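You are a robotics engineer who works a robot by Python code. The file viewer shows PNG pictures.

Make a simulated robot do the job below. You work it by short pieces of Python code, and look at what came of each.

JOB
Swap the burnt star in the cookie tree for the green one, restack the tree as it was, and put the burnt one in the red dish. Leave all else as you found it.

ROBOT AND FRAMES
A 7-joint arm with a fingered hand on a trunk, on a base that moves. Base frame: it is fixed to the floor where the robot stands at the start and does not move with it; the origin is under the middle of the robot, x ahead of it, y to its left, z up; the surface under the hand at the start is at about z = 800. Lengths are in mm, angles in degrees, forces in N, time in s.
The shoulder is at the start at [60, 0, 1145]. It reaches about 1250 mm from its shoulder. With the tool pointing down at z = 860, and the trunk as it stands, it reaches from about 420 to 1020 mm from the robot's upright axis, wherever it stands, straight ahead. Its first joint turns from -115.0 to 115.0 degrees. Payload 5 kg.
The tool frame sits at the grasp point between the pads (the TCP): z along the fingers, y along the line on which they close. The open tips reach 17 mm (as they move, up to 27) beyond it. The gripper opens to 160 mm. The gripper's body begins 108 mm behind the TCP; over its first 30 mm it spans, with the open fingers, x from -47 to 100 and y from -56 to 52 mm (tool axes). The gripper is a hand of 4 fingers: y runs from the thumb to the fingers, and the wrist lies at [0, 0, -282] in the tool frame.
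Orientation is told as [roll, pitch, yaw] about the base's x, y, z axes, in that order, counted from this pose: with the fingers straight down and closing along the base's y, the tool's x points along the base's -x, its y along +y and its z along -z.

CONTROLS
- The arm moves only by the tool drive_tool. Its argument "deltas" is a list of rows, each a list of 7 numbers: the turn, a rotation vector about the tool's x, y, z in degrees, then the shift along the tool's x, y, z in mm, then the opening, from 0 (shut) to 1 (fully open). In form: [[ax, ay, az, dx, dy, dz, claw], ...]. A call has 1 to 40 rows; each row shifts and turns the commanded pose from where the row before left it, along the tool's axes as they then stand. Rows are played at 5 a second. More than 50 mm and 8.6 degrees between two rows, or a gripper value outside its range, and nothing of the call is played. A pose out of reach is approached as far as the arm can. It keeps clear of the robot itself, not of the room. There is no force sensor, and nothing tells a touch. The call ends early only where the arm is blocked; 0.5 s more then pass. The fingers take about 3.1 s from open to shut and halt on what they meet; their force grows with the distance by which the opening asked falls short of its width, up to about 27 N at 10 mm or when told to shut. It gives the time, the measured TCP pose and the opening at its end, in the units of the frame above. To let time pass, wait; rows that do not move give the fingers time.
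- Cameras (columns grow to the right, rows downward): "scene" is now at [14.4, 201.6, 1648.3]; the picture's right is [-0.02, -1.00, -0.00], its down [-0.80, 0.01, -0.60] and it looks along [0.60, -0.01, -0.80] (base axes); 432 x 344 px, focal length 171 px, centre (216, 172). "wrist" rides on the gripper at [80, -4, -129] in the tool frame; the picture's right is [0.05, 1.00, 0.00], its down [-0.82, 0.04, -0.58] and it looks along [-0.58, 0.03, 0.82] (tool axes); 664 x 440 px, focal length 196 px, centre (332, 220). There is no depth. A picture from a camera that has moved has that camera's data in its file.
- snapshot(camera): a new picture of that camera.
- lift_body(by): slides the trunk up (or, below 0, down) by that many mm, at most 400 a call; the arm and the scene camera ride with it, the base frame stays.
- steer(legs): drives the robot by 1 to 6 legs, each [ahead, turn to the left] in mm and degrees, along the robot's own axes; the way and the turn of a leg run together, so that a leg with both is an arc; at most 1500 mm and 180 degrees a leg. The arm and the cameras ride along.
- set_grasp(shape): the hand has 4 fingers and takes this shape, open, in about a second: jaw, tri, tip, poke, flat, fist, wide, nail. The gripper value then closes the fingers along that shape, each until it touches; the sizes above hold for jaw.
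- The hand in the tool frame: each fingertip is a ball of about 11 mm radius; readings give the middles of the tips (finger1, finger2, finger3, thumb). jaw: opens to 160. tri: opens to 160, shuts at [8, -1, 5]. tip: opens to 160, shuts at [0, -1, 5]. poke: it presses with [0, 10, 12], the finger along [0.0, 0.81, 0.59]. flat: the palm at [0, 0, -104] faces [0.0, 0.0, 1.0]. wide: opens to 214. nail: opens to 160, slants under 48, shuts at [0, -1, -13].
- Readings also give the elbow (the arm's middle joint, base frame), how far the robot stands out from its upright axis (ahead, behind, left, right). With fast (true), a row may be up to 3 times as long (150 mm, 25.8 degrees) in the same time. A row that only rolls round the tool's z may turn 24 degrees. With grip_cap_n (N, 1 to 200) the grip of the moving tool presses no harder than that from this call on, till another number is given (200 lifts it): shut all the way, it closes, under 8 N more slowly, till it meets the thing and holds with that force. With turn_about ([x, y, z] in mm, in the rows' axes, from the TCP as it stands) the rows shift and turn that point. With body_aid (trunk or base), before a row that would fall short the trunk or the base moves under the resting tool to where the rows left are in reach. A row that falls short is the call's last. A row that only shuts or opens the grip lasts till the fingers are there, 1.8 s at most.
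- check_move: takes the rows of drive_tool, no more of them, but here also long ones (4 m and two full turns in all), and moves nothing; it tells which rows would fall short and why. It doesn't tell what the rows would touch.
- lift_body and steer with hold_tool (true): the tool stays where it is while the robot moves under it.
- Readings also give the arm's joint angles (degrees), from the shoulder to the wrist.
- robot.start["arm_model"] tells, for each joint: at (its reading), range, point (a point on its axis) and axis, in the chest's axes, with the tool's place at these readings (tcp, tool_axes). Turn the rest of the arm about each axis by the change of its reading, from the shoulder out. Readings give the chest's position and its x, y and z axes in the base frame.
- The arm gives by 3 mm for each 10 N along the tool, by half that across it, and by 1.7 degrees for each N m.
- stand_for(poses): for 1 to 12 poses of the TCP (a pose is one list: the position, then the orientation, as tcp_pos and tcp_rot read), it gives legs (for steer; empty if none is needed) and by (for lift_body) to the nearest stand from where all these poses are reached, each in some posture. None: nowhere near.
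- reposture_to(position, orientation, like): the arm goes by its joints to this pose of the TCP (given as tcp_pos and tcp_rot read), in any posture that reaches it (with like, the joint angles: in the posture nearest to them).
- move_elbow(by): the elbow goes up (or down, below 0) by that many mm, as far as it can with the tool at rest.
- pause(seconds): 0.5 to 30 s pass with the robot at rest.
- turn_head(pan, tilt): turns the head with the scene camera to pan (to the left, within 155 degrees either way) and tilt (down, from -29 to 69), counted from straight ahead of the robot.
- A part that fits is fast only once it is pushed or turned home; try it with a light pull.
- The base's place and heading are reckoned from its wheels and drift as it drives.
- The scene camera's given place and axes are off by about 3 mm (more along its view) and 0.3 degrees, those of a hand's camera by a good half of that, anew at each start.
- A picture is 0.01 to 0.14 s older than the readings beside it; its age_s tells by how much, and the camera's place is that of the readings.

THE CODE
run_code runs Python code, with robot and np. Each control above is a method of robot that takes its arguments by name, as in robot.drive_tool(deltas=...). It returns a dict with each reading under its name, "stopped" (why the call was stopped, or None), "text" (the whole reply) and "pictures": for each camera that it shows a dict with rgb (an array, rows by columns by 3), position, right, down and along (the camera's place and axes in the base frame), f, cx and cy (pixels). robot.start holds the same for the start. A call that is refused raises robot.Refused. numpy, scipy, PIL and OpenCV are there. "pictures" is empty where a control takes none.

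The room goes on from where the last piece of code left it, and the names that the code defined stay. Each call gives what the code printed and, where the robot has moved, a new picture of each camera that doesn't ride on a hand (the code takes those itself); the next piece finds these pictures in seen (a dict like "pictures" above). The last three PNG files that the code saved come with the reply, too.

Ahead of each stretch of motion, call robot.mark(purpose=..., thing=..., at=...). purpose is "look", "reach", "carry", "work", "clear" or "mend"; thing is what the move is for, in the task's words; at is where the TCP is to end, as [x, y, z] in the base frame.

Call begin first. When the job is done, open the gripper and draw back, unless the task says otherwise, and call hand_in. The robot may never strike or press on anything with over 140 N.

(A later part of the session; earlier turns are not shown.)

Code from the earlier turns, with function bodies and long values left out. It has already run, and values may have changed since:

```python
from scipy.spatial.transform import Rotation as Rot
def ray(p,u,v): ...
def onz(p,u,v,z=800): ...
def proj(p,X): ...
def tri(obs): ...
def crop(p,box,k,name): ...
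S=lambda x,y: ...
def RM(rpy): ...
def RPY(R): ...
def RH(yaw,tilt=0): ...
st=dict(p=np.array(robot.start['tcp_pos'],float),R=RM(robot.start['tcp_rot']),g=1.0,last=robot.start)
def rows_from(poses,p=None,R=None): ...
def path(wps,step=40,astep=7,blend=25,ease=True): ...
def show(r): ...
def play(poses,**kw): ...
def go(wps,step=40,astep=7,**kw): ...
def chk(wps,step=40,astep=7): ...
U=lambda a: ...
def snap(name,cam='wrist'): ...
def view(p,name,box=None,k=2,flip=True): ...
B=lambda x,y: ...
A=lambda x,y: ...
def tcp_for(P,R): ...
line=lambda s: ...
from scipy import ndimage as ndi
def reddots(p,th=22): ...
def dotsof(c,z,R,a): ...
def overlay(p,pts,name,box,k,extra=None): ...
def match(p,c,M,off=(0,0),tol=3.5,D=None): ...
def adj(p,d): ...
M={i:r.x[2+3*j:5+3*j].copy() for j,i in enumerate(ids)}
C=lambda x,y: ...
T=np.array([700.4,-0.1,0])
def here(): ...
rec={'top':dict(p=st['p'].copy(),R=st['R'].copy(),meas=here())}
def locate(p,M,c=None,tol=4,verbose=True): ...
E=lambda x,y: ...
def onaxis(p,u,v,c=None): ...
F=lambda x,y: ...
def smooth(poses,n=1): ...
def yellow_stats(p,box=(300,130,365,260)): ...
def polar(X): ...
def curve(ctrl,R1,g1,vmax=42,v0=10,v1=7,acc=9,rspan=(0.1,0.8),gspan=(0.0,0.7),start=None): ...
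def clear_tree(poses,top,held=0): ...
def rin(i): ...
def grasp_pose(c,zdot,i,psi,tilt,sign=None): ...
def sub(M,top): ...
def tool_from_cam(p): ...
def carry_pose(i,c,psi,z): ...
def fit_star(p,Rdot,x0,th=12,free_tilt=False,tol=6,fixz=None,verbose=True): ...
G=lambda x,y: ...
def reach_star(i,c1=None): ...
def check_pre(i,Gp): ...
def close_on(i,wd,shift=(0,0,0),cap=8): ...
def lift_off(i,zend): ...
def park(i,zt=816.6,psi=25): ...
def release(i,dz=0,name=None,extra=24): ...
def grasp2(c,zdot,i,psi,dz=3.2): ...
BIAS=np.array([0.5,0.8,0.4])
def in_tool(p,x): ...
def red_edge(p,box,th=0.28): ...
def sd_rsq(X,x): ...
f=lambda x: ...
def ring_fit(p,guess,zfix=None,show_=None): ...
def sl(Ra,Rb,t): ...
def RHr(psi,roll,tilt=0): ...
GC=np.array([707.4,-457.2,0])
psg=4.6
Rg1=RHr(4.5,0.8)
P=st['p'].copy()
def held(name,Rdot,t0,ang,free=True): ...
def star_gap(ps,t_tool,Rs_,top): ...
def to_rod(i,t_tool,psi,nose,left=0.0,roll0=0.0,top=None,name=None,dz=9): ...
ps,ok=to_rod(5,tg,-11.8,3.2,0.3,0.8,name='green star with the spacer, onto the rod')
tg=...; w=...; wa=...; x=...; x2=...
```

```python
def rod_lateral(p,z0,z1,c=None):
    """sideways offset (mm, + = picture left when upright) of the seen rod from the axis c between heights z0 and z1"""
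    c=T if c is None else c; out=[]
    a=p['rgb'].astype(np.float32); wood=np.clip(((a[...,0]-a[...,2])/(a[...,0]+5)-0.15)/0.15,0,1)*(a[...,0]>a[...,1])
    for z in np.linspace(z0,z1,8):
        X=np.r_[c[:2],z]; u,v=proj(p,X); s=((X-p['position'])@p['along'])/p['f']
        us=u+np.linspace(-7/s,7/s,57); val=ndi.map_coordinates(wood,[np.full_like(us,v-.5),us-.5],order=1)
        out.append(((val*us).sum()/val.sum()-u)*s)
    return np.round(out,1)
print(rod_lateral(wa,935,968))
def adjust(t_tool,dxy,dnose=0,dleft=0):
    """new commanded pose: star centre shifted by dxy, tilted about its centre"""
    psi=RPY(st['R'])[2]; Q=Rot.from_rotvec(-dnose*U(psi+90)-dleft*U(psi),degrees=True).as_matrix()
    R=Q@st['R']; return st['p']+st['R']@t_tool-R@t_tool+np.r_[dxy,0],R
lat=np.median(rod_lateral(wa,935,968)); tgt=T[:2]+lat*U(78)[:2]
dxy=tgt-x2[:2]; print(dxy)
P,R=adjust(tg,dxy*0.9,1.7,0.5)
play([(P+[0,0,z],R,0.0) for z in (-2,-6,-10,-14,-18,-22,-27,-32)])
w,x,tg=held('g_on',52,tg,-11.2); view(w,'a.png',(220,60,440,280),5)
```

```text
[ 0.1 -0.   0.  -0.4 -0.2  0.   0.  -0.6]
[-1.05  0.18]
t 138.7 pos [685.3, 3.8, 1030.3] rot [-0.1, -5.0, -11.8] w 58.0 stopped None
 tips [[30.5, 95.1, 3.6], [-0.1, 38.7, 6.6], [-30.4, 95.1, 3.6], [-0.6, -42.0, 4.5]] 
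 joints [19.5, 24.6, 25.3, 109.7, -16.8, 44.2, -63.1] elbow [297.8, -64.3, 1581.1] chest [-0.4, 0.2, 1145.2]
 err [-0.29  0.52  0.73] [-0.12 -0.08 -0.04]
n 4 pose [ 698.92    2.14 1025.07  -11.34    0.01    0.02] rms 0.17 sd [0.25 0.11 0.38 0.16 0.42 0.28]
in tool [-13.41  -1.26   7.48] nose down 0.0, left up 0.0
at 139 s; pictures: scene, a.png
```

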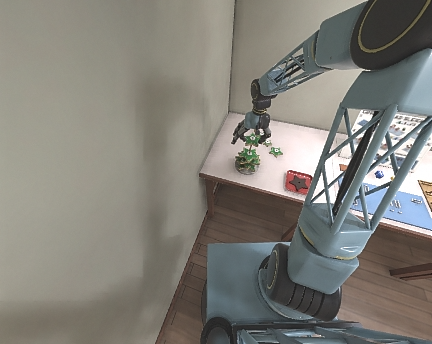

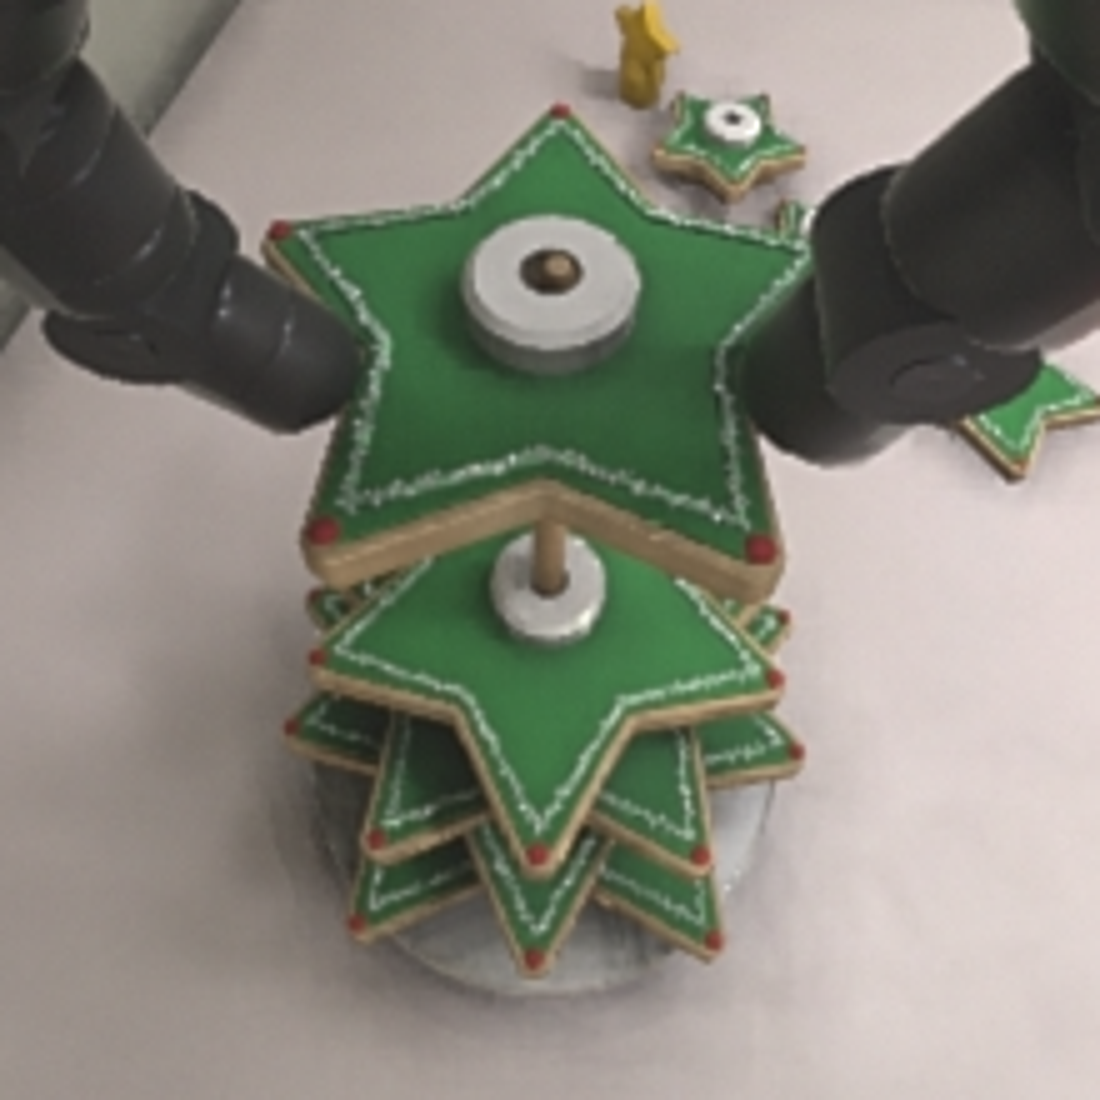

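```python
def slide_down(dz,shift=(0,0,0),vmax=16):
    P=st['p'].copy(); zs=[]; n=2
    while True:
        v=np.minimum(np.minimum(6+4*np.arange(n),2.5+4*np.arange(n)[::-1]),vmax)
        if v.sum()>=dz: break
        n+=1
    zs=np.cumsum(v)/v.sum()*dz
    return play([(P+np.array(shift)*min(1,(j+1)/1.0)-[0,0,z],st['R'],st['g']) for j,z in enumerate(zs)])
slide_down(94.5,-0.9*U(78))
w,x,tg=held('g_seat',52,tg,-11.2); view(w,'a.png',(220,60,440,280),5)
wa,_=locate(w,sub(M,6)); x2=fit_star(wa,52,x[:4],free_tilt=True,tol=6)
```

```text
t 140.8 pos [686.2, 3.2, 935.8] rot [-0.1, -5.0, -11.8] w 58.0 stopped None
 tips [[30.5, 95.1, 3.6], [-0.1, 38.7, 6.6], [-30.4, 95.1, 3.6], [-0.6, -42.0, 4.5]] 
 joints [16.1, 31.8, 21.2, 112.4, -21.9, 34.7, -58.8] elbow [349.3, -65.9, 1548.3] chest [-0.5, 0.2, 1145.2]
 err [0.8  0.8  0.73] [-0.12 -0.08 -0.04]
n 3 pose [700.46   0.56 929.32 -11.35  -0.12  -0.18] rms 0.01 sd [0.28 0.12 0.61 0.26 0.87 0.55]
in tool [-13.38  -1.25   7.24] nose down -0.2, left up -0.1
n 12 adj [ 0.38 -1.   -0.83 -0.14 -0.05  0.28] rms 0.4739080965682204
n 3 pose [701.04  -0.24 928.63 -11.07  -0.25  -0.22] rms 0.02 sd [0.28 0.12 0.61 0.26 0.87 0.55]
at 141 s; pictures: scene, a.png
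```

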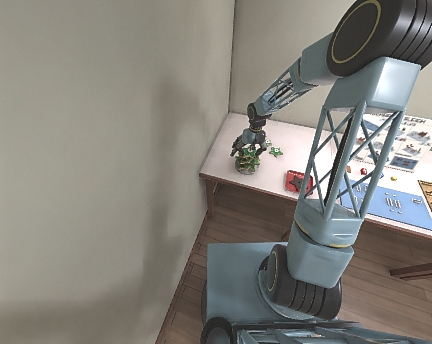

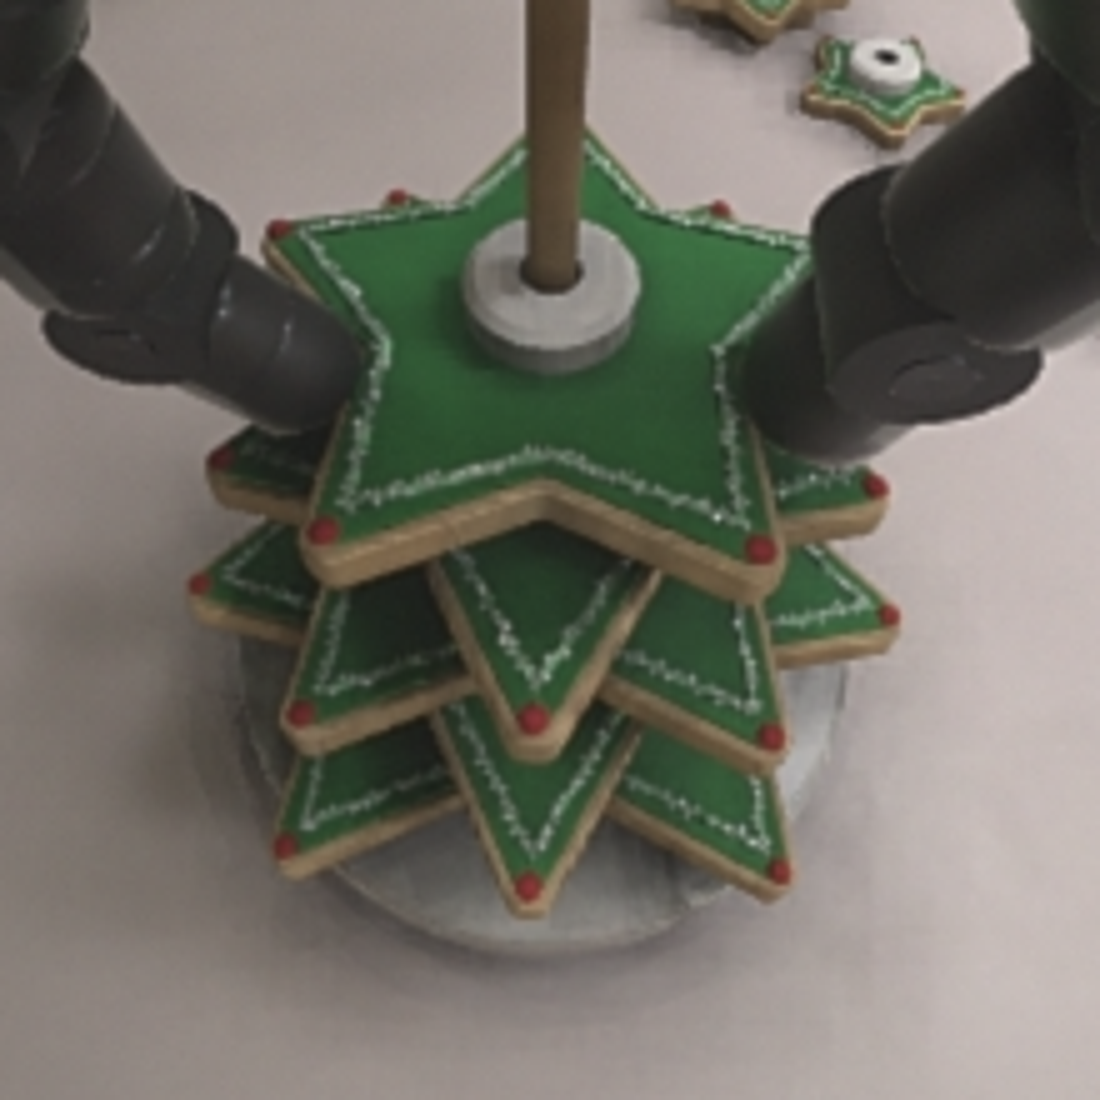

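```python
def let_go(name,extra=24):
    P=st['p']+[0,0,-0.3]; R=st['R']; wd=st['last']['width']
    robot.mark(purpose='clear',thing=name,at=list(map(float,P)))
    play([(P,R,(wd+extra)/160),(P,R,(wd+extra)/160)])
def rise_and_go(Pt,Rt,g,name,zstop):
    """straight up off the rod, then over and down to Pt"""
    robot.mark(purpose='reach',thing=name,at=list(map(float,Pt)))
    P=st['p'].copy(); H=1052-P[2]; a=[]; z=0; v=8
    while z<H-4: z=min(z+v,H); a.append((P+[0,0,z],st['R'],st['g'])); v=min(v+9,30)
    s0=a[-1] if a else (P,st['R'],st['g']); E_=np.r_[Pt[:2],zstop]; d=(E_-P)*[1,1,0]
    b=curve([s0[0]+[0,0,45],np.r_[(P+0.85*d)[:2],1115],E_+[0,0,190],E_],Rt,g,v0=min(v,26),v1=5,acc=8,vmax=42,start=s0,rspan=(0.1,0.75))
    return a+b
let_go('green star')
w=snap('g_rel'); view(w,'b.png',(220,60,440,280),5); wa,_=locate(w,sub(M,6)); x2=fit_star(wa,52,x2[:4],free_tilt=True,tol=6)
GREEN_ON=True; M[5]=np.array([928.8,52.0,x2[3]+72])
R4=RHr(25.3,0.8); P4=rec[4]['pp']-1.0*U(115)
ps=rise_and_go(np.r_[P4[:2],818],R4,68/160,'fourth star with its spacer',824)
ps+=[(np.r_[P4[:2],820.5],R4,64/160),(np.r_[P4[:2],819],R4,60/160)]
c=clear_tree(ps[3:],5) if False else None
p_save=st['p'].copy(); st['p']=ps[3][0]; c=clear_tree(ps[4:],5); st['p']=p_save
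print(len(ps),c,robot.check_move(deltas=rows_from(ps))['text'].split('\n')[0])
if c[0]>6:
    play(ps); w=snap('r4_pre'); view(w,'a.png',(220,110,440,280),5); x=fit_star(w,M[4][1],rec[4]['table'][:4],tol=6); print(in_tool(w,x))
```

```text
t 142.7 pos [685.8, 2.7, 934.2] rot [-0.1, -5.1, -11.8] w 81.7 stopped None
 tips [[30.1, 124.6, -14.8], [-0.1, 50.5, 6.1], [-29.8, 123.2, -13.6], [0.2, -54.0, 3.6]] 
 joints [16.1, 31.9, 21.1, 112.4, -21.9, 34.5, -58.7] elbow [350.3, -67.2, 1546.5] chest [-0.4, 0.2, 1145.2]
 err [ 0.4   0.3  -0.57] [-0.14 -0.18 -0.04]
n 12 adj [ 1.29 -0.72 -1.44 -0.25 -0.15  0.33] rms 0.6401587318857005
n 4 pose [701.11  -0.31 928.74 -11.05  -0.13  -0.08] rms 0.09 sd [0.22 0.11 0.29 0.16 0.29 0.36]
22 (np.float64(20.0), 17, array([772., -90., 835.])) every row is in reach
t 147.6 pos [798.5, -215.2, 818.9] rot [0.7, 0.0, 25.4] w 60.1 stopped None
 tips [[29.4, 125.6, -15.7], [-0.9, 41.7, 7.2], [-29.7, 125.0, -14.7], [0.3, -43.6, 4.4]] 
 joints [32.4, 56.2, 25.4, 83.7, -28.3, 47.0, -112.7] elbow [440.6, -218.6, 1389.5] chest [0.6, 1.1, 1144.6]
 err [ 0.84 -0.28 -0.1 ] [-0.09 -0.04  0.1 ]
n 5 pose [ 809.72 -210.25  812.66   25.76    0.      0.  ] rms 0.38 sd [0.18 0.12 0.3  0.13 0.01 0.01]
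[-11.64  -1.56   6.4 ]
at 148 s; pictures: scene, b.png, a.png
```

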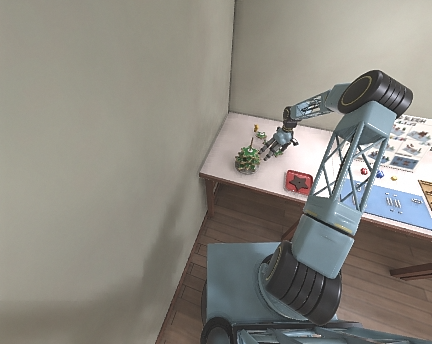

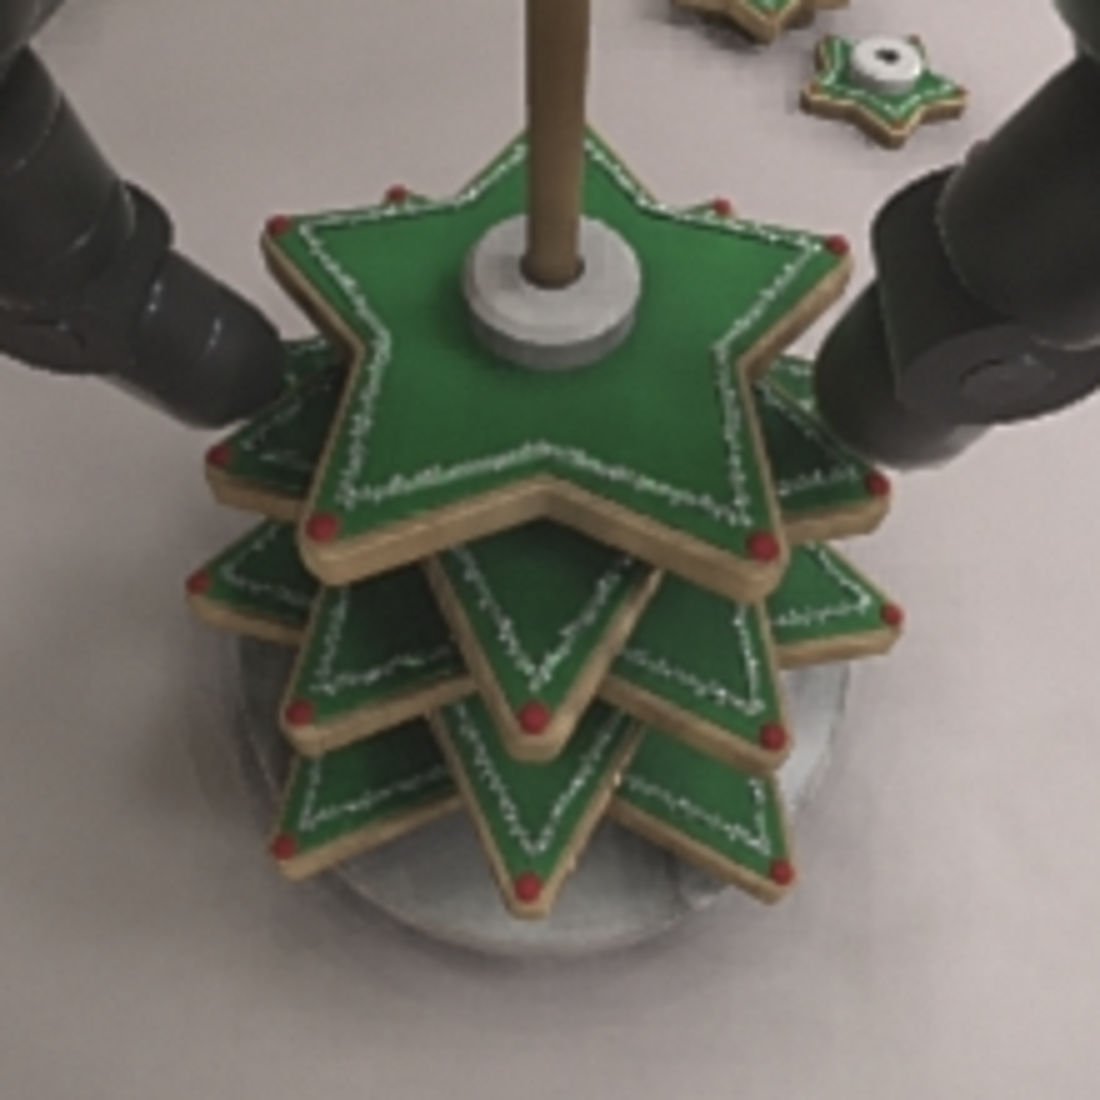

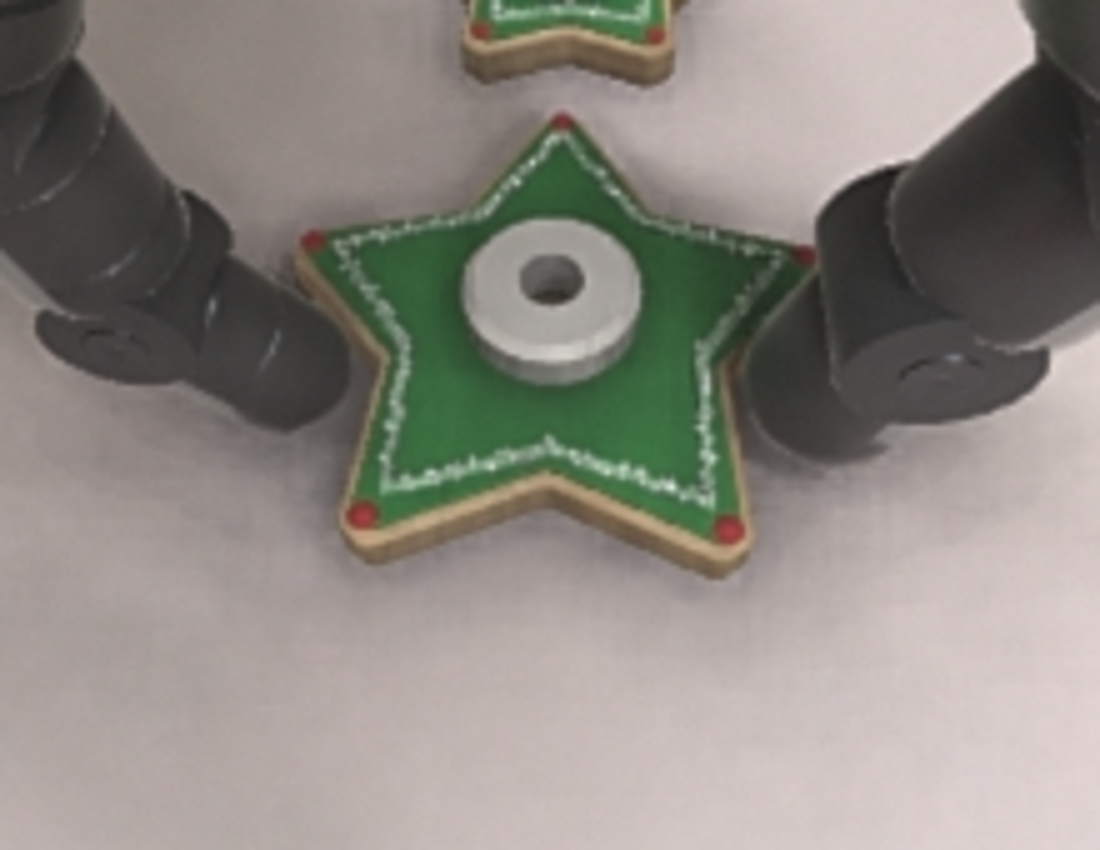

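```python
def table_pick(i,name,shift,zp=814.0,wopen=None):
    P=st['p']+np.array(shift); R=st['R']; g=st['g']
    play([(np.r_[P[:2],zp+3],R,g),(np.r_[P[:2],zp],R,g),(np.r_[P[:2],zp],R,0.0),(np.r_[P[:2],zp],R,0.0),(np.r_[P[:2],zp],R,0.0)],grip_cap_n=5)
    w=snap(f'r{i}_grip'); view(w,'b.png',(220,110,440,280),5); x=fit_star(w,M[i][1],rec[i]['table'][:4],tol=6,free_tilt=True); t=in_tool(w,x); print(t)
    return t
t4=table_pick(4,'fourth star',-0.7*U(25))
if st['last']['width']>50 and t4[2]<6.2:
    robot.mark(purpose='carry',thing='fourth star with its spacer, back onto the rod',at=[689,-5,956])
    P=st['p'].copy(); play([(np.r_[P[:2],z],st['R'],0.0) for z in (815.5,817.5,820.5,824,828)],grip_cap_n=8)
    w,x,t4=held('r4_up',M[4][1],t4,25.7); view(w,'a.png',(220,110,440,280),5)
```

```text
t 149.3 pos [799.1, -216.2, 817.5] rot [0.2, -0.1, 25.3] w 53.9 stopped None
 tips [[29.6, 119.7, -11.0], [-0.1, 35.5, 6.2], [-29.8, 118.7, -9.3], [-0.4, -39.9, 3.5]] 
 joints [32.2, 56.1, 25.0, 84.1, -28.7, 46.3, -112.2] elbow [437.2, -217.3, 1392.2] chest [0.2, 1.1, 1144.6]
 err [ 2.07 -0.99  3.5 ] [-0.5  -0.35 -0.  ]
n 4 pose [ 811.29 -208.7   812.27   26.11    0.28    0.16] rms 0.22 sd [0.23 0.17 0.46 0.18 0.51 0.4 ]
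[-12.21  -1.72   5.77]
t 150.8 pos [797.8, -215.2, 828.3] rot [0.8, 0.1, 25.5] w 51.6 stopped None
 tips [[30.1, 100.3, 3.1], [-0.1, 35.5, 6.2], [-30.8, 108.1, -0.8], [-0.1, -39.1, 3.8]] 
 joints [32.7, 55.5, 25.6, 84.0, -28.0, 47.6, -112.9] elbow [432.4, -216.5, 1396.0] chest [0.6, 1.0, 1144.6]
 err [0.77 0.01 0.3 ] [-0.04  0.09  0.2 ]
n 4 pose [ 809.78 -210.27  821.71   25.82    0.35    1.78] rms 0.15 sd [0.23 0.17 0.46 0.18 0.5  0.39]
in tool [-12.13  -1.4    6.33] nose down 1.5, left up 1.1
at 151 s; pictures: scene, b.png, a.png
```

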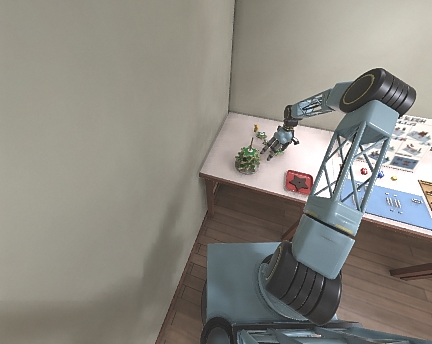

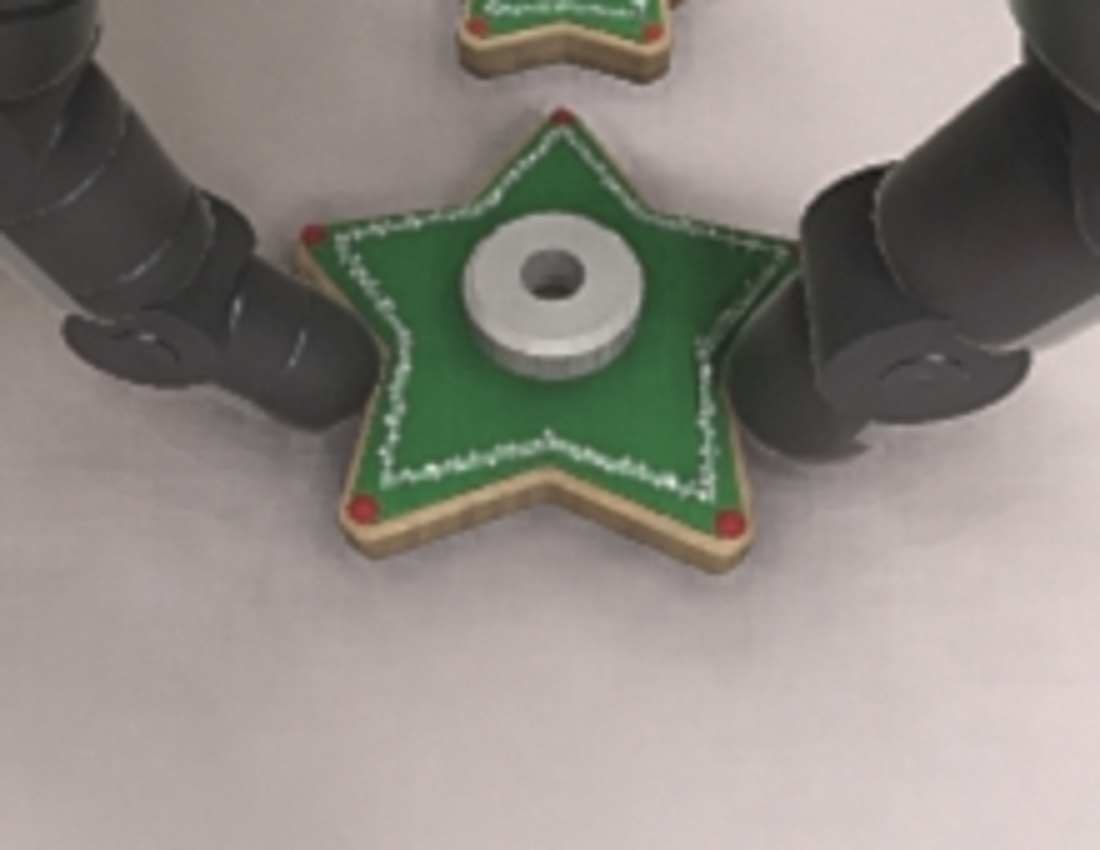

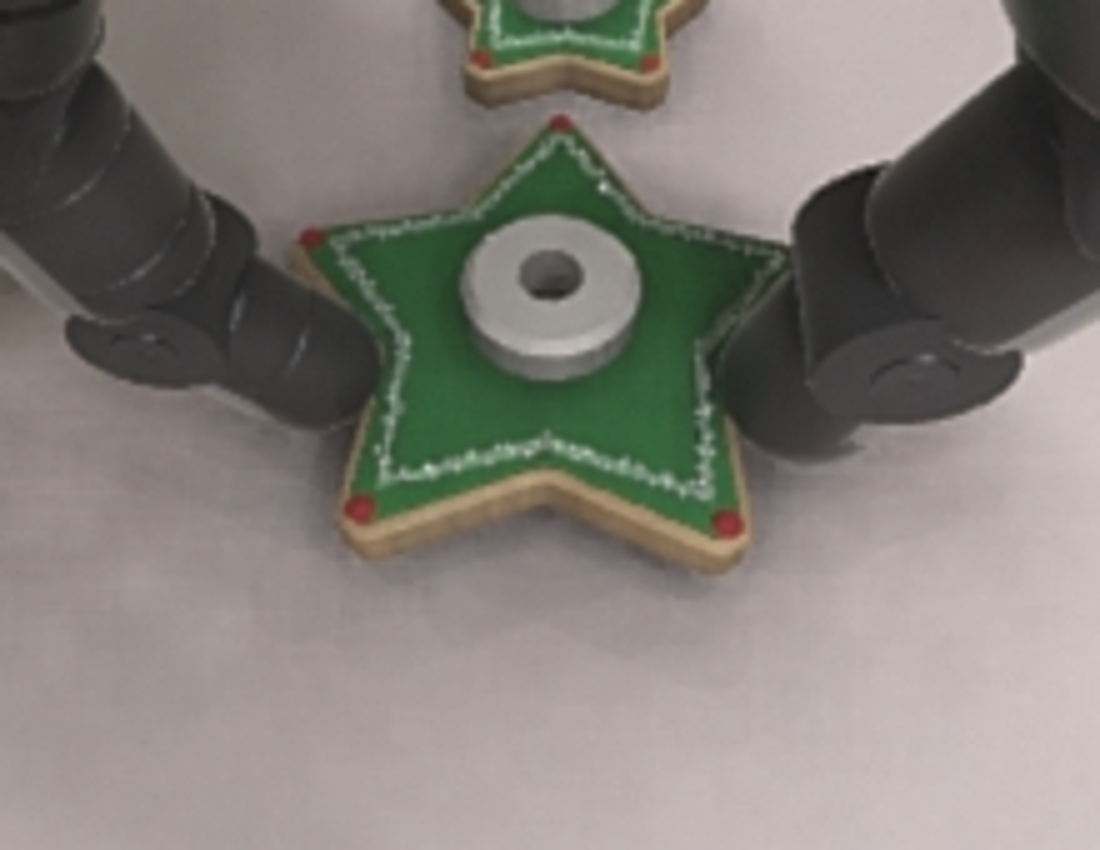

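```python
def hover(i,t,psi,nose,left,roll0,name):
    ps,ok=to_rod(i,t,psi,nose,left,roll0,name=name)
    if not ok: return None
    play(ps); w,x,t=held(f'r{i}_hover',M[i][1],t,psi+0.5); view(w,'a.png',(220,60,440,280),5)
    wa,_=locate(w,sub(M,i+1)); x2=fit_star(wa,M[i][1],x[:4],free_tilt=True,tol=6)
    zs=M[i+1][0]+14; lat=rod_lateral(wa,zs,zs+14); print('rod lateral',lat)
    tv=np.r_[x2[4:],0]; e=np.r_[T[:2]-x2[:2],0]
    print('to go: ahead %.1f left %.1f; nose down %.1f left up %.1f; turn %.1f'%(e@U(psi),e@U(psi+90),tv@U(psi+90),tv@U(psi),(M[i][2]-x2[3]+36)%72-36))
    if i>1:
        uv,_=ring_fit(wa,x2[:3]+[0,0,9]); o=onz(wa,*uv,x2[2]+9)-x2[:3]; print('spacer off centre: ahead %.1f left %.1f'%(o@U(psi),o@U(psi+90)))
    return t,x2,wa
M[4][2]=24.8
t4,x2,wa=hover(4,t4,24.3,2.5,0.9,0.8,'fourth star with its spacer, back onto the rod')
```

```text
17 (np.float64(19.9), 0, array([771., -90., 846.])) 6.4 every row is in reach
t 154.6 pos [689.2, -5.2, 1062.1] rot [0.0, -2.6, 24.3] w 51.9 stopped None
 tips [[30.1, 100.3, 3.1], [-0.1, 35.5, 6.2], [-30.8, 108.1, -0.8], [-0.1, -39.1, 3.8]] 
 joints [29.5, 25.8, 36.4, 105.9, -18.1, 51.7, -99.5] elbow [285.3, -99.3, 1577.9] chest [1.0, 0.1, 1144.4]
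 err [ 1.17 -0.48  0.41] [ 0.13 -0.05  0.  ]
n 4 pose [ 701.37   -0.15 1057.11   24.67    0.52   -0.17] rms 0.07 sd [0.25 0.17 0.45 0.18 0.48 0.38]
in tool [-12.05  -1.43   6.34] nose down -0.4, left up 0.4
n 12 adj [-0.01  0.16 -1.78 -0.06 -0.21  0.34] rms 0.6848903757143882
n 4 pose [ 701.57    0.4  1055.6    25.01    0.46   -0.38] rms 0.07 sd [0.25 0.17 0.45 0.18 0.48 0.38]
rod lateral [0.4 0.5 0.5 0.5 0.5 0.6 0.6 0.6]
to go: ahead -1.3 left 0.0; nose down -0.5 left up 0.3; turn -0.2
spacer off centre: ahead 0.4 left 0.4
at 155 s; pictures: scene, a.png
```

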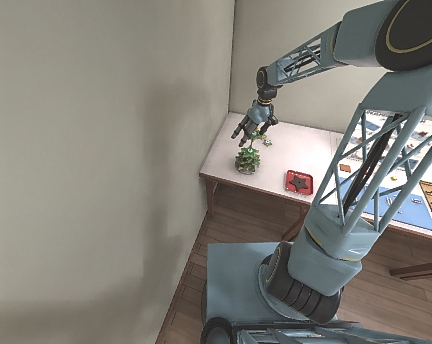

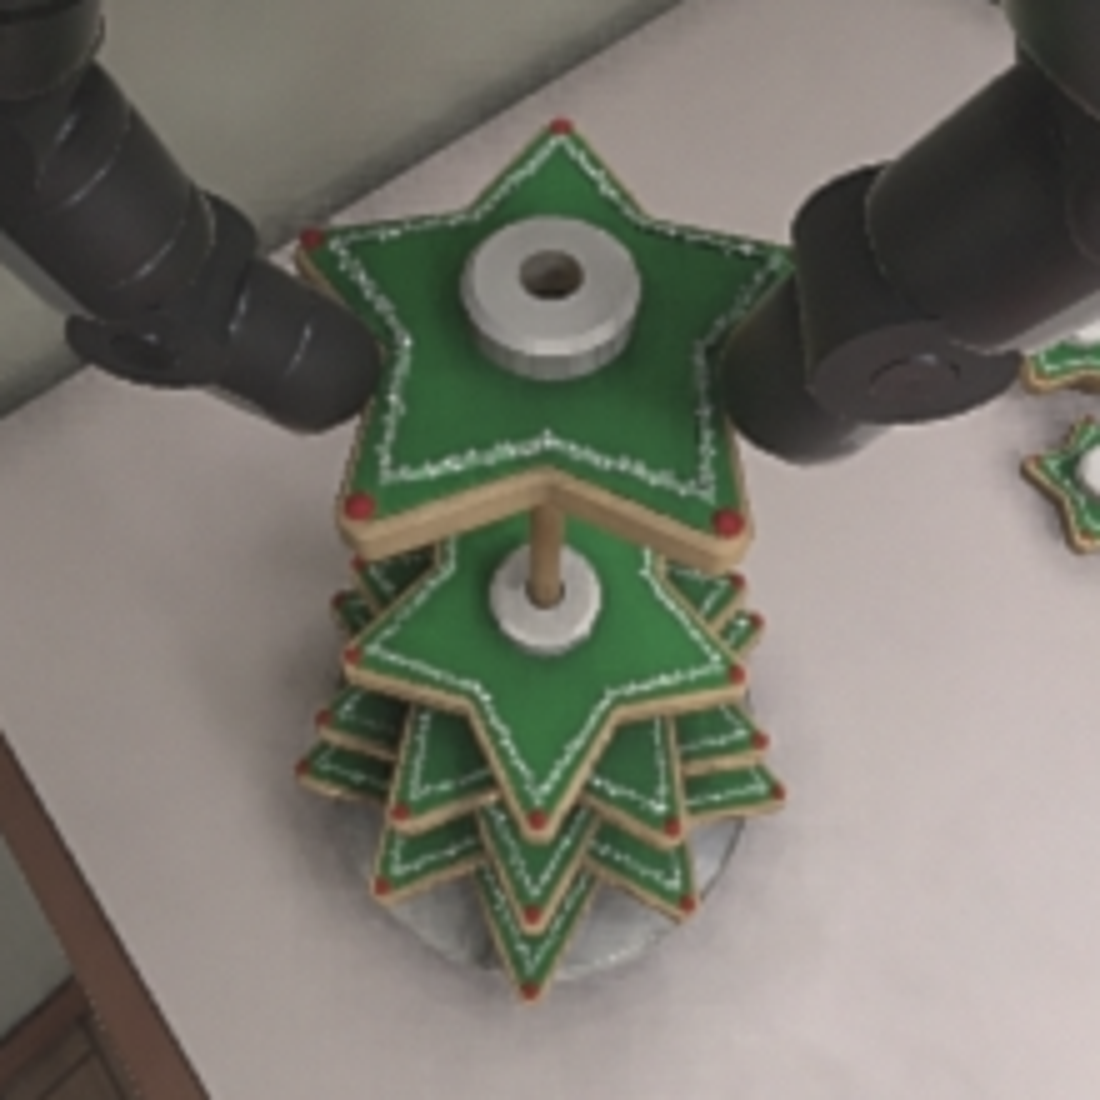

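```python
def onto_tip(i,t,ahead,left,dnose=0,dleft=0):
    psi=RPY(st['R'])[2]; P,R=adjust(t,(ahead*U(psi)+left*U(psi+90))[:2],dnose,dleft)
    play([(P+[0,0,z],R,st['g']) for z in (-2,-6,-10,-14,-18,-23,-28,-33)])
    w,x,t=held(f'r{i}_on',M[i][1],t,psi+0.5); view(w,'a.png',(260,130,400,270),7)
    wa,_=locate(w,sub(M,i+1)); x2=fit_star(wa,M[i][1],x[:4],free_tilt=True,tol=6)
    return t,x2
t4,x2=onto_tip(4,t4,-0.8,0.2)
```

```text
t 156.5 pos [686.7, -4.9, 1027.9] rot [0.0, -2.6, 24.3] w 51.9 stopped None
 tips [[30.1, 100.3, 3.1], [-0.1, 35.5, 6.2], [-30.8, 108.1, -0.8], [-0.1, -39.1, 3.8]] 
 joints [28.5, 27.9, 35.1, 107.5, -19.8, 48.3, -98.2] elbow [306.0, -104.4, 1570.6] chest [0.8, 0.1, 1144.3]
 err [-0.51 -0.04 -0.79] [ 0.13 -0.05  0.  ]
n 4 pose [ 698.07   -0.44 1022.92   24.68    0.19   -0.28] rms 0.18 sd [0.25 0.17 0.45 0.18 0.49 0.38]
in tool [-12.07  -1.42   6.45] nose down -0.3, left up 0.1
n 13 adj [ 1.03  0.75 -0.89 -0.08 -0.39  0.33] rms 0.7109413880716198
n 4 pose [ 699.73    0.66 1022.58   25.01    0.12   -0.66] rms 0.18 sd [0.26 0.17 0.45 0.18 0.48 0.38]
at 157 s; pictures: scene, a.png
```

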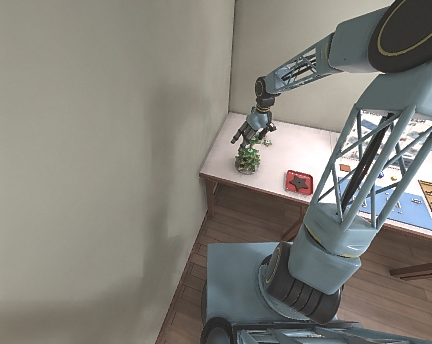

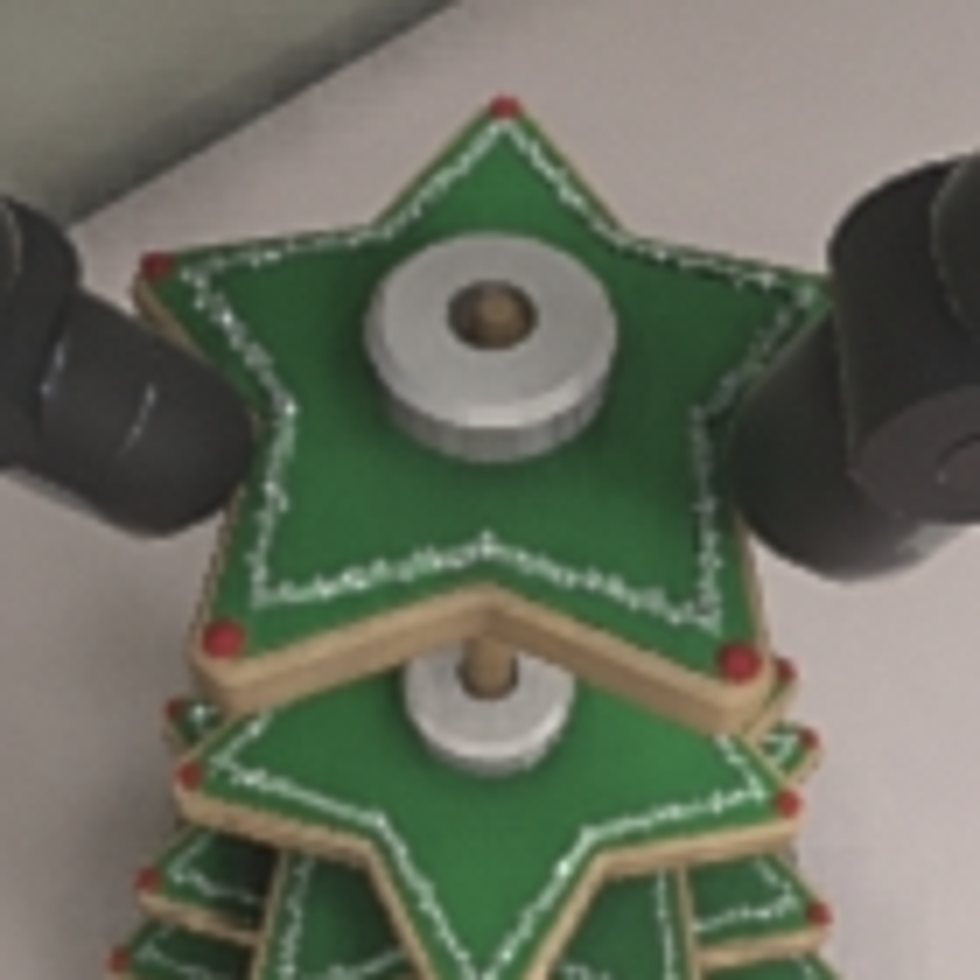

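```python
slide_down(x2[2]-M[4][0]-0.2,-0.4*U(114))
w,x,t4=held('r4_seat',M[4][1],t4,24.8); wa,_=locate(w,sub(M,5)); x2=fit_star(wa,M[4][1],x[:4],free_tilt=True,tol=6)
if abs(x2[2]-M[4][0])<2:
    let_go('fourth star')
    w=snap('r4_rel'); view(w,'b.png',(220,60,440,280),5); wa,_=locate(w,sub(M,5)); x2=fit_star(wa,M[4][1],x2[:4],free_tilt=True,tol=6)
    R3=rec[3]['pR']; P3=rec[3]['pp'].copy()
    ps=rise_and_go(P3,R3,68/160,'third star with its spacer',P3[2]+4)+[(P3,R3,64/160)]
    p_save=st['p'].copy(); st['p']=ps[3][0]; c=clear_tree(ps[4:],4); st['p']=p_save
    print(len(ps),c,robot.check_move(deltas=rows_from(ps))['text'].split('\n')[0])
    if c[0]>6:
        play(ps); w=snap('r3_pre'); view(w,'a.png',(220,110,440,280),5); x=fit_star(w,M[3][1],rec[3]['table'][:4],tol=6); print(in_tool(w,x))
```

```text
t 158.6 pos [689.4, -6.4, 957.1] rot [0.0, -2.6, 24.3] w 51.9 stopped None
 tips [[30.1, 100.3, 3.1], [-0.1, 35.5, 6.2], [-30.8, 108.1, -0.8], [-0.1, -39.1, 3.8]] 
 joints [25.7, 33.1, 31.6, 109.8, -24.0, 41.2, -94.9] elbow [345.8, -112.5, 1544.4] chest [0.9, 0.1, 1144.4]
 err [ 2.02 -1.17  0.99] [ 0.13 -0.05  0.  ]
n 3 pose [699.93   0.13 951.25  24.82   0.45   0.35] rms 0.04 sd [0.26 0.22 0.67 0.3  0.65 1.03]
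in tool [-11.99  -1.43   6.46] nose down 0.1, left up 0.6
n 15 adj [ 0.27  0.21 -1.73 -0.28 -0.26  0.3 ] rms 0.7252760585715923
n 3 pose [700.57   0.18 949.71  25.13   0.18   0.1 ] rms 0.01 sd [0.26 0.22 0.67 0.3  0.65 1.03]
t 160.6 pos [687.6, -5.2, 955.1] rot [0.0, -2.6, 24.3] w 75.2 stopped None
 tips [[29.3, 119.2, -9.0], [0.0, 47.3, 6.0], [-30.5, 124.1, -13.6], [0.6, -49.8, 3.8]] 
 joints [25.6, 33.2, 31.5, 109.8, -24.1, 41.1, -94.8] elbow [344.6, -111.5, 1544.4] chest [0.9, 0.1, 1144.3]
 err [ 0.22  0.03 -0.71] [ 0.13 -0.05  0.  ]
n 15 adj [ 0.17  0.39 -1.53 -0.14 -0.3   0.27] rms 0.7095672966073004
n 4 pose [700.62   0.21 949.62  25.14   0.16   0.07] rms 0.16 sd [0.23 0.14 0.35 0.18 0.37 0.43]
21 (np.float64(27.6), 2, array([ 700.,   23., 1070.])) every row is in reach
t 165.3 pos [953.5, -144.0, 822.2] rot [0.0, -0.4, 24.8] w 63.9 stopped None
 tips [[30.1, 125.4, -14.0], [0.1, 42.0, 5.7], [-29.6, 124.2, -15.3], [-0.3, -45.5, 4.1]] 
 joints [20.0, 70.6, 27.1, 50.8, -28.5, 63.6, -111.7] elbow [520.3, -147.3, 1272.1] chest [0.9, 0.1, 1144.3]
 err [ 1.18 -0.77 -0.9 ] [ 0.17 -0.36 -0.2 ]
n 5 pose [ 965.32 -137.36  823.66   25.5     0.     -0.  ] rms 0.27 sd [0.21 0.13 0.33 0.15 0.01 0.01]
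[-12.55  -0.01  -0.47]
at 165 s; pictures: scene, b.png, a.png
```

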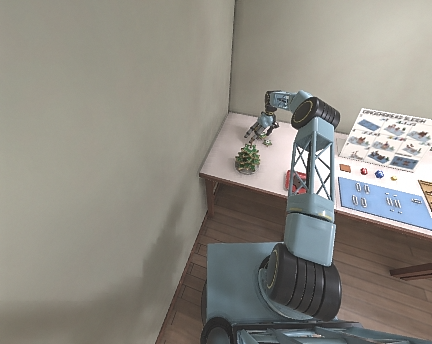

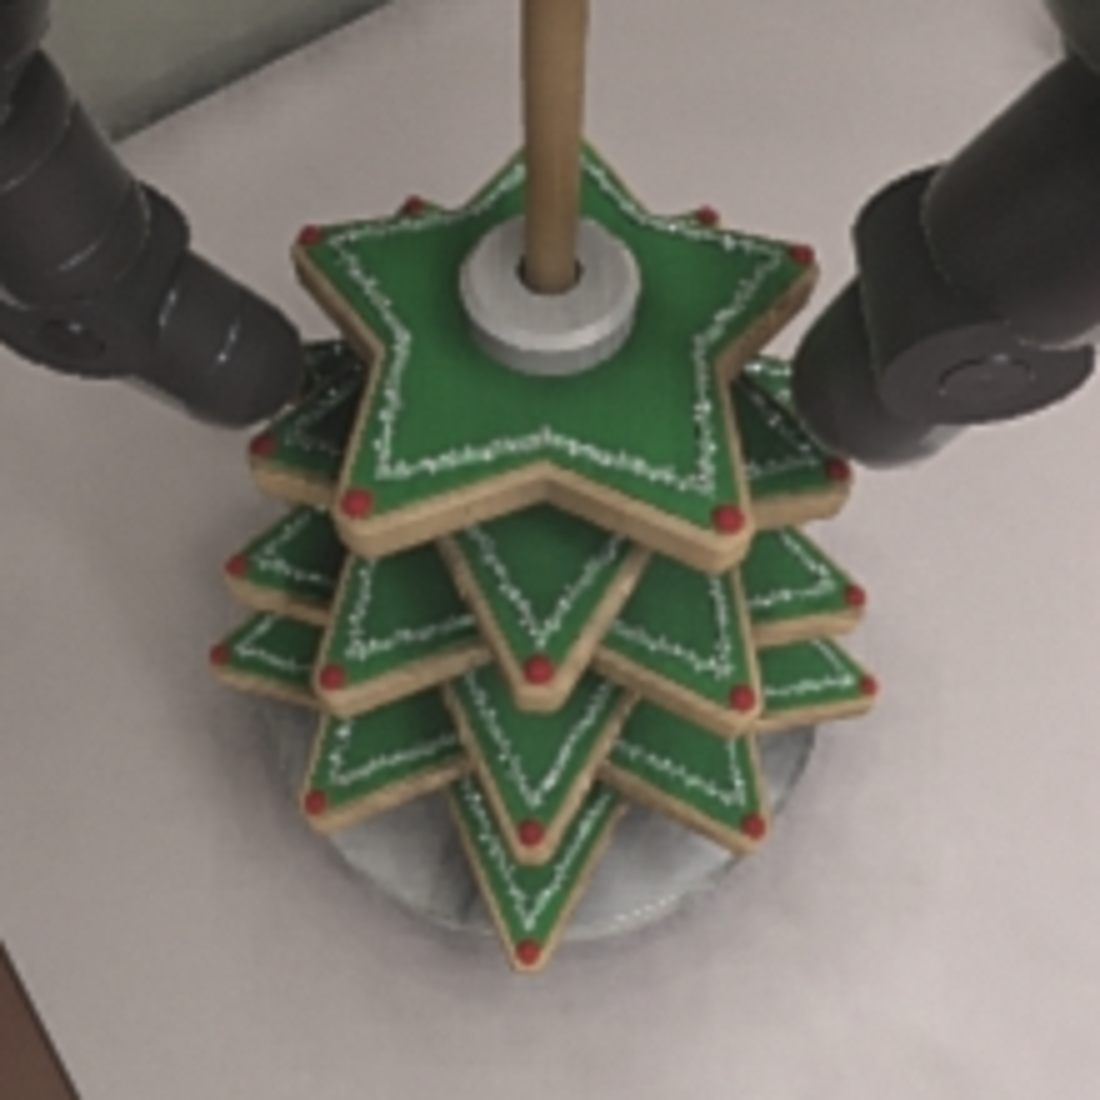

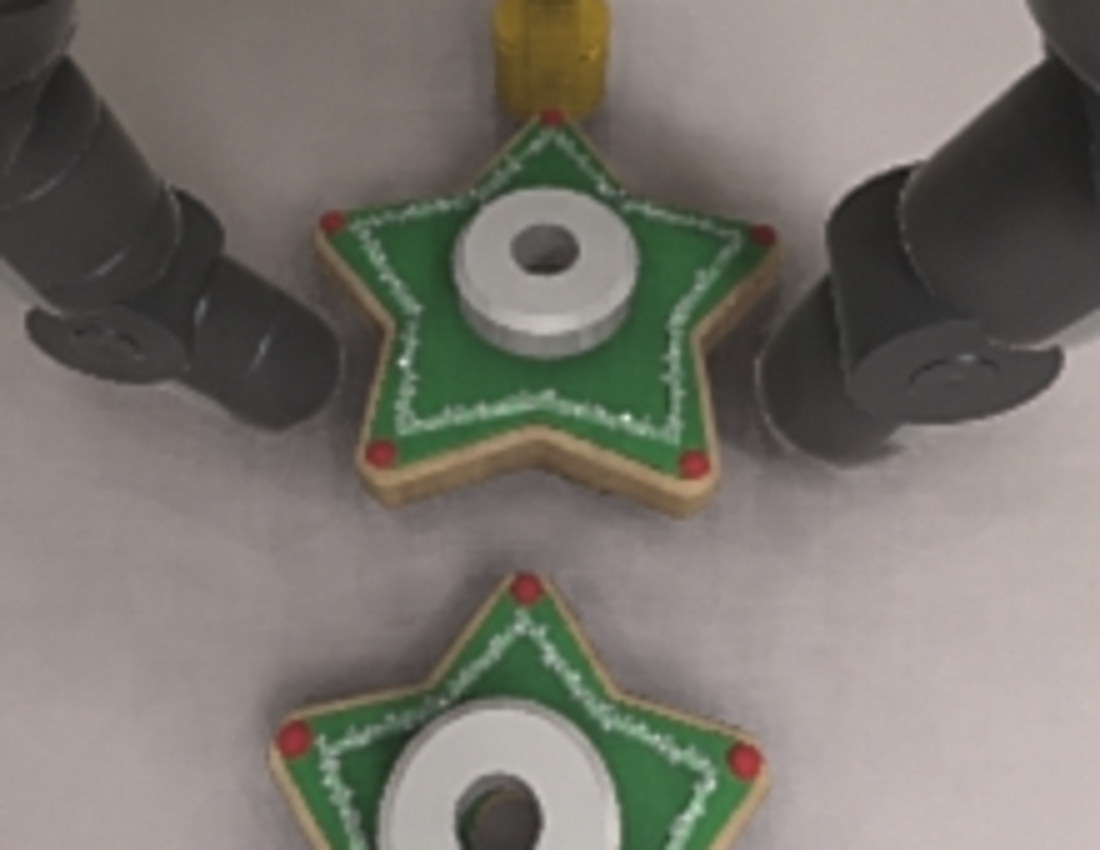

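```python
P=st['p']+1.2*U(115)+0.7*U(25)+[0,0,0.9]; R=st['R']
play([(P,R,54/160),(P,R,0.0),(P,R,0.0),(P,R,0.0)],grip_cap_n=5)
w,x,t3=held('r3_grip',M[3][1],np.array([-11.8,-1.2,0.5]),25.5); view(w,'b.png',(220,110,440,280),5)
if 44<st['last']['width']<53:
    robot.mark(purpose='carry',thing='third star with its spacer, back onto the rod',at=[694,-11,972])
    play([(P+[0,0,z],R,0.0) for z in (1.5,4.5,9,15)],grip_cap_n=8)
    w,x,t3=held('r3_up',M[3][1],t3,25.5); view(w,'a.png',(220,110,440,280),5)
    uv,_=ring_fit(w,x[:3]+[0,0,9]); print(onz(w,*uv,x[2]+9)-x[:3])
```

```text
t 167.2 pos [953.8, -141.7, 823.8] rot [0.0, -0.4, 24.8] w 46.0 stopped None
 tips [[30.7, 106.1, -1.4], [0.1, 32.5, 5.4], [-30.7, 105.0, -1.7], [0.2, -36.6, 3.7]] 
 joints [20.0, 70.5, 27.1, 50.9, -28.4, 63.6, -111.7] elbow [519.8, -145.4, 1274.0] chest [1.0, 0.1, 1144.3]
 err [ 1.35  0.15 -0.2 ] [ 0.17 -0.36 -0.2 ]
n 5 pose [ 965.84 -137.04  823.96   25.95    0.73   -0.33] rms 0.82 sd [0.25 0.15 0.41 0.18 0.41 0.41]
in tool [-12.4   -1.17   1.07] nose down -0.6, left up 0.5
t 168.6 pos [952.8, -141.5, 838.6] rot [0.0, -0.4, 24.8] w 46.0 stopped None
 tips [[30.1, 96.0, 4.5], [0.1, 32.5, 5.4], [-29.7, 95.6, 4.1], [-0.1, -36.1, 3.8]] 
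 joints [20.1, 69.4, 27.2, 51.3, -28.2, 64.3, -111.7] elbow [519.2, -145.3, 1285.2] chest [1.1, 0.1, 1144.2]
 err [ 0.35  0.35 -0.4 ] [ 0.17 -0.36 -0.2 ]
n 5 pose [ 965.15 -136.53  839.81   25.73    0.12    0.6 ] rms 0.8 sd [0.25 0.15 0.4  0.18 0.4  0.39]
in tool [-12.44  -0.92   1.04] nose down 0.5, left up 0.4
[ 0.38 -0.03  9.  ]
at 169 s; pictures: scene, b.png, a.png
```

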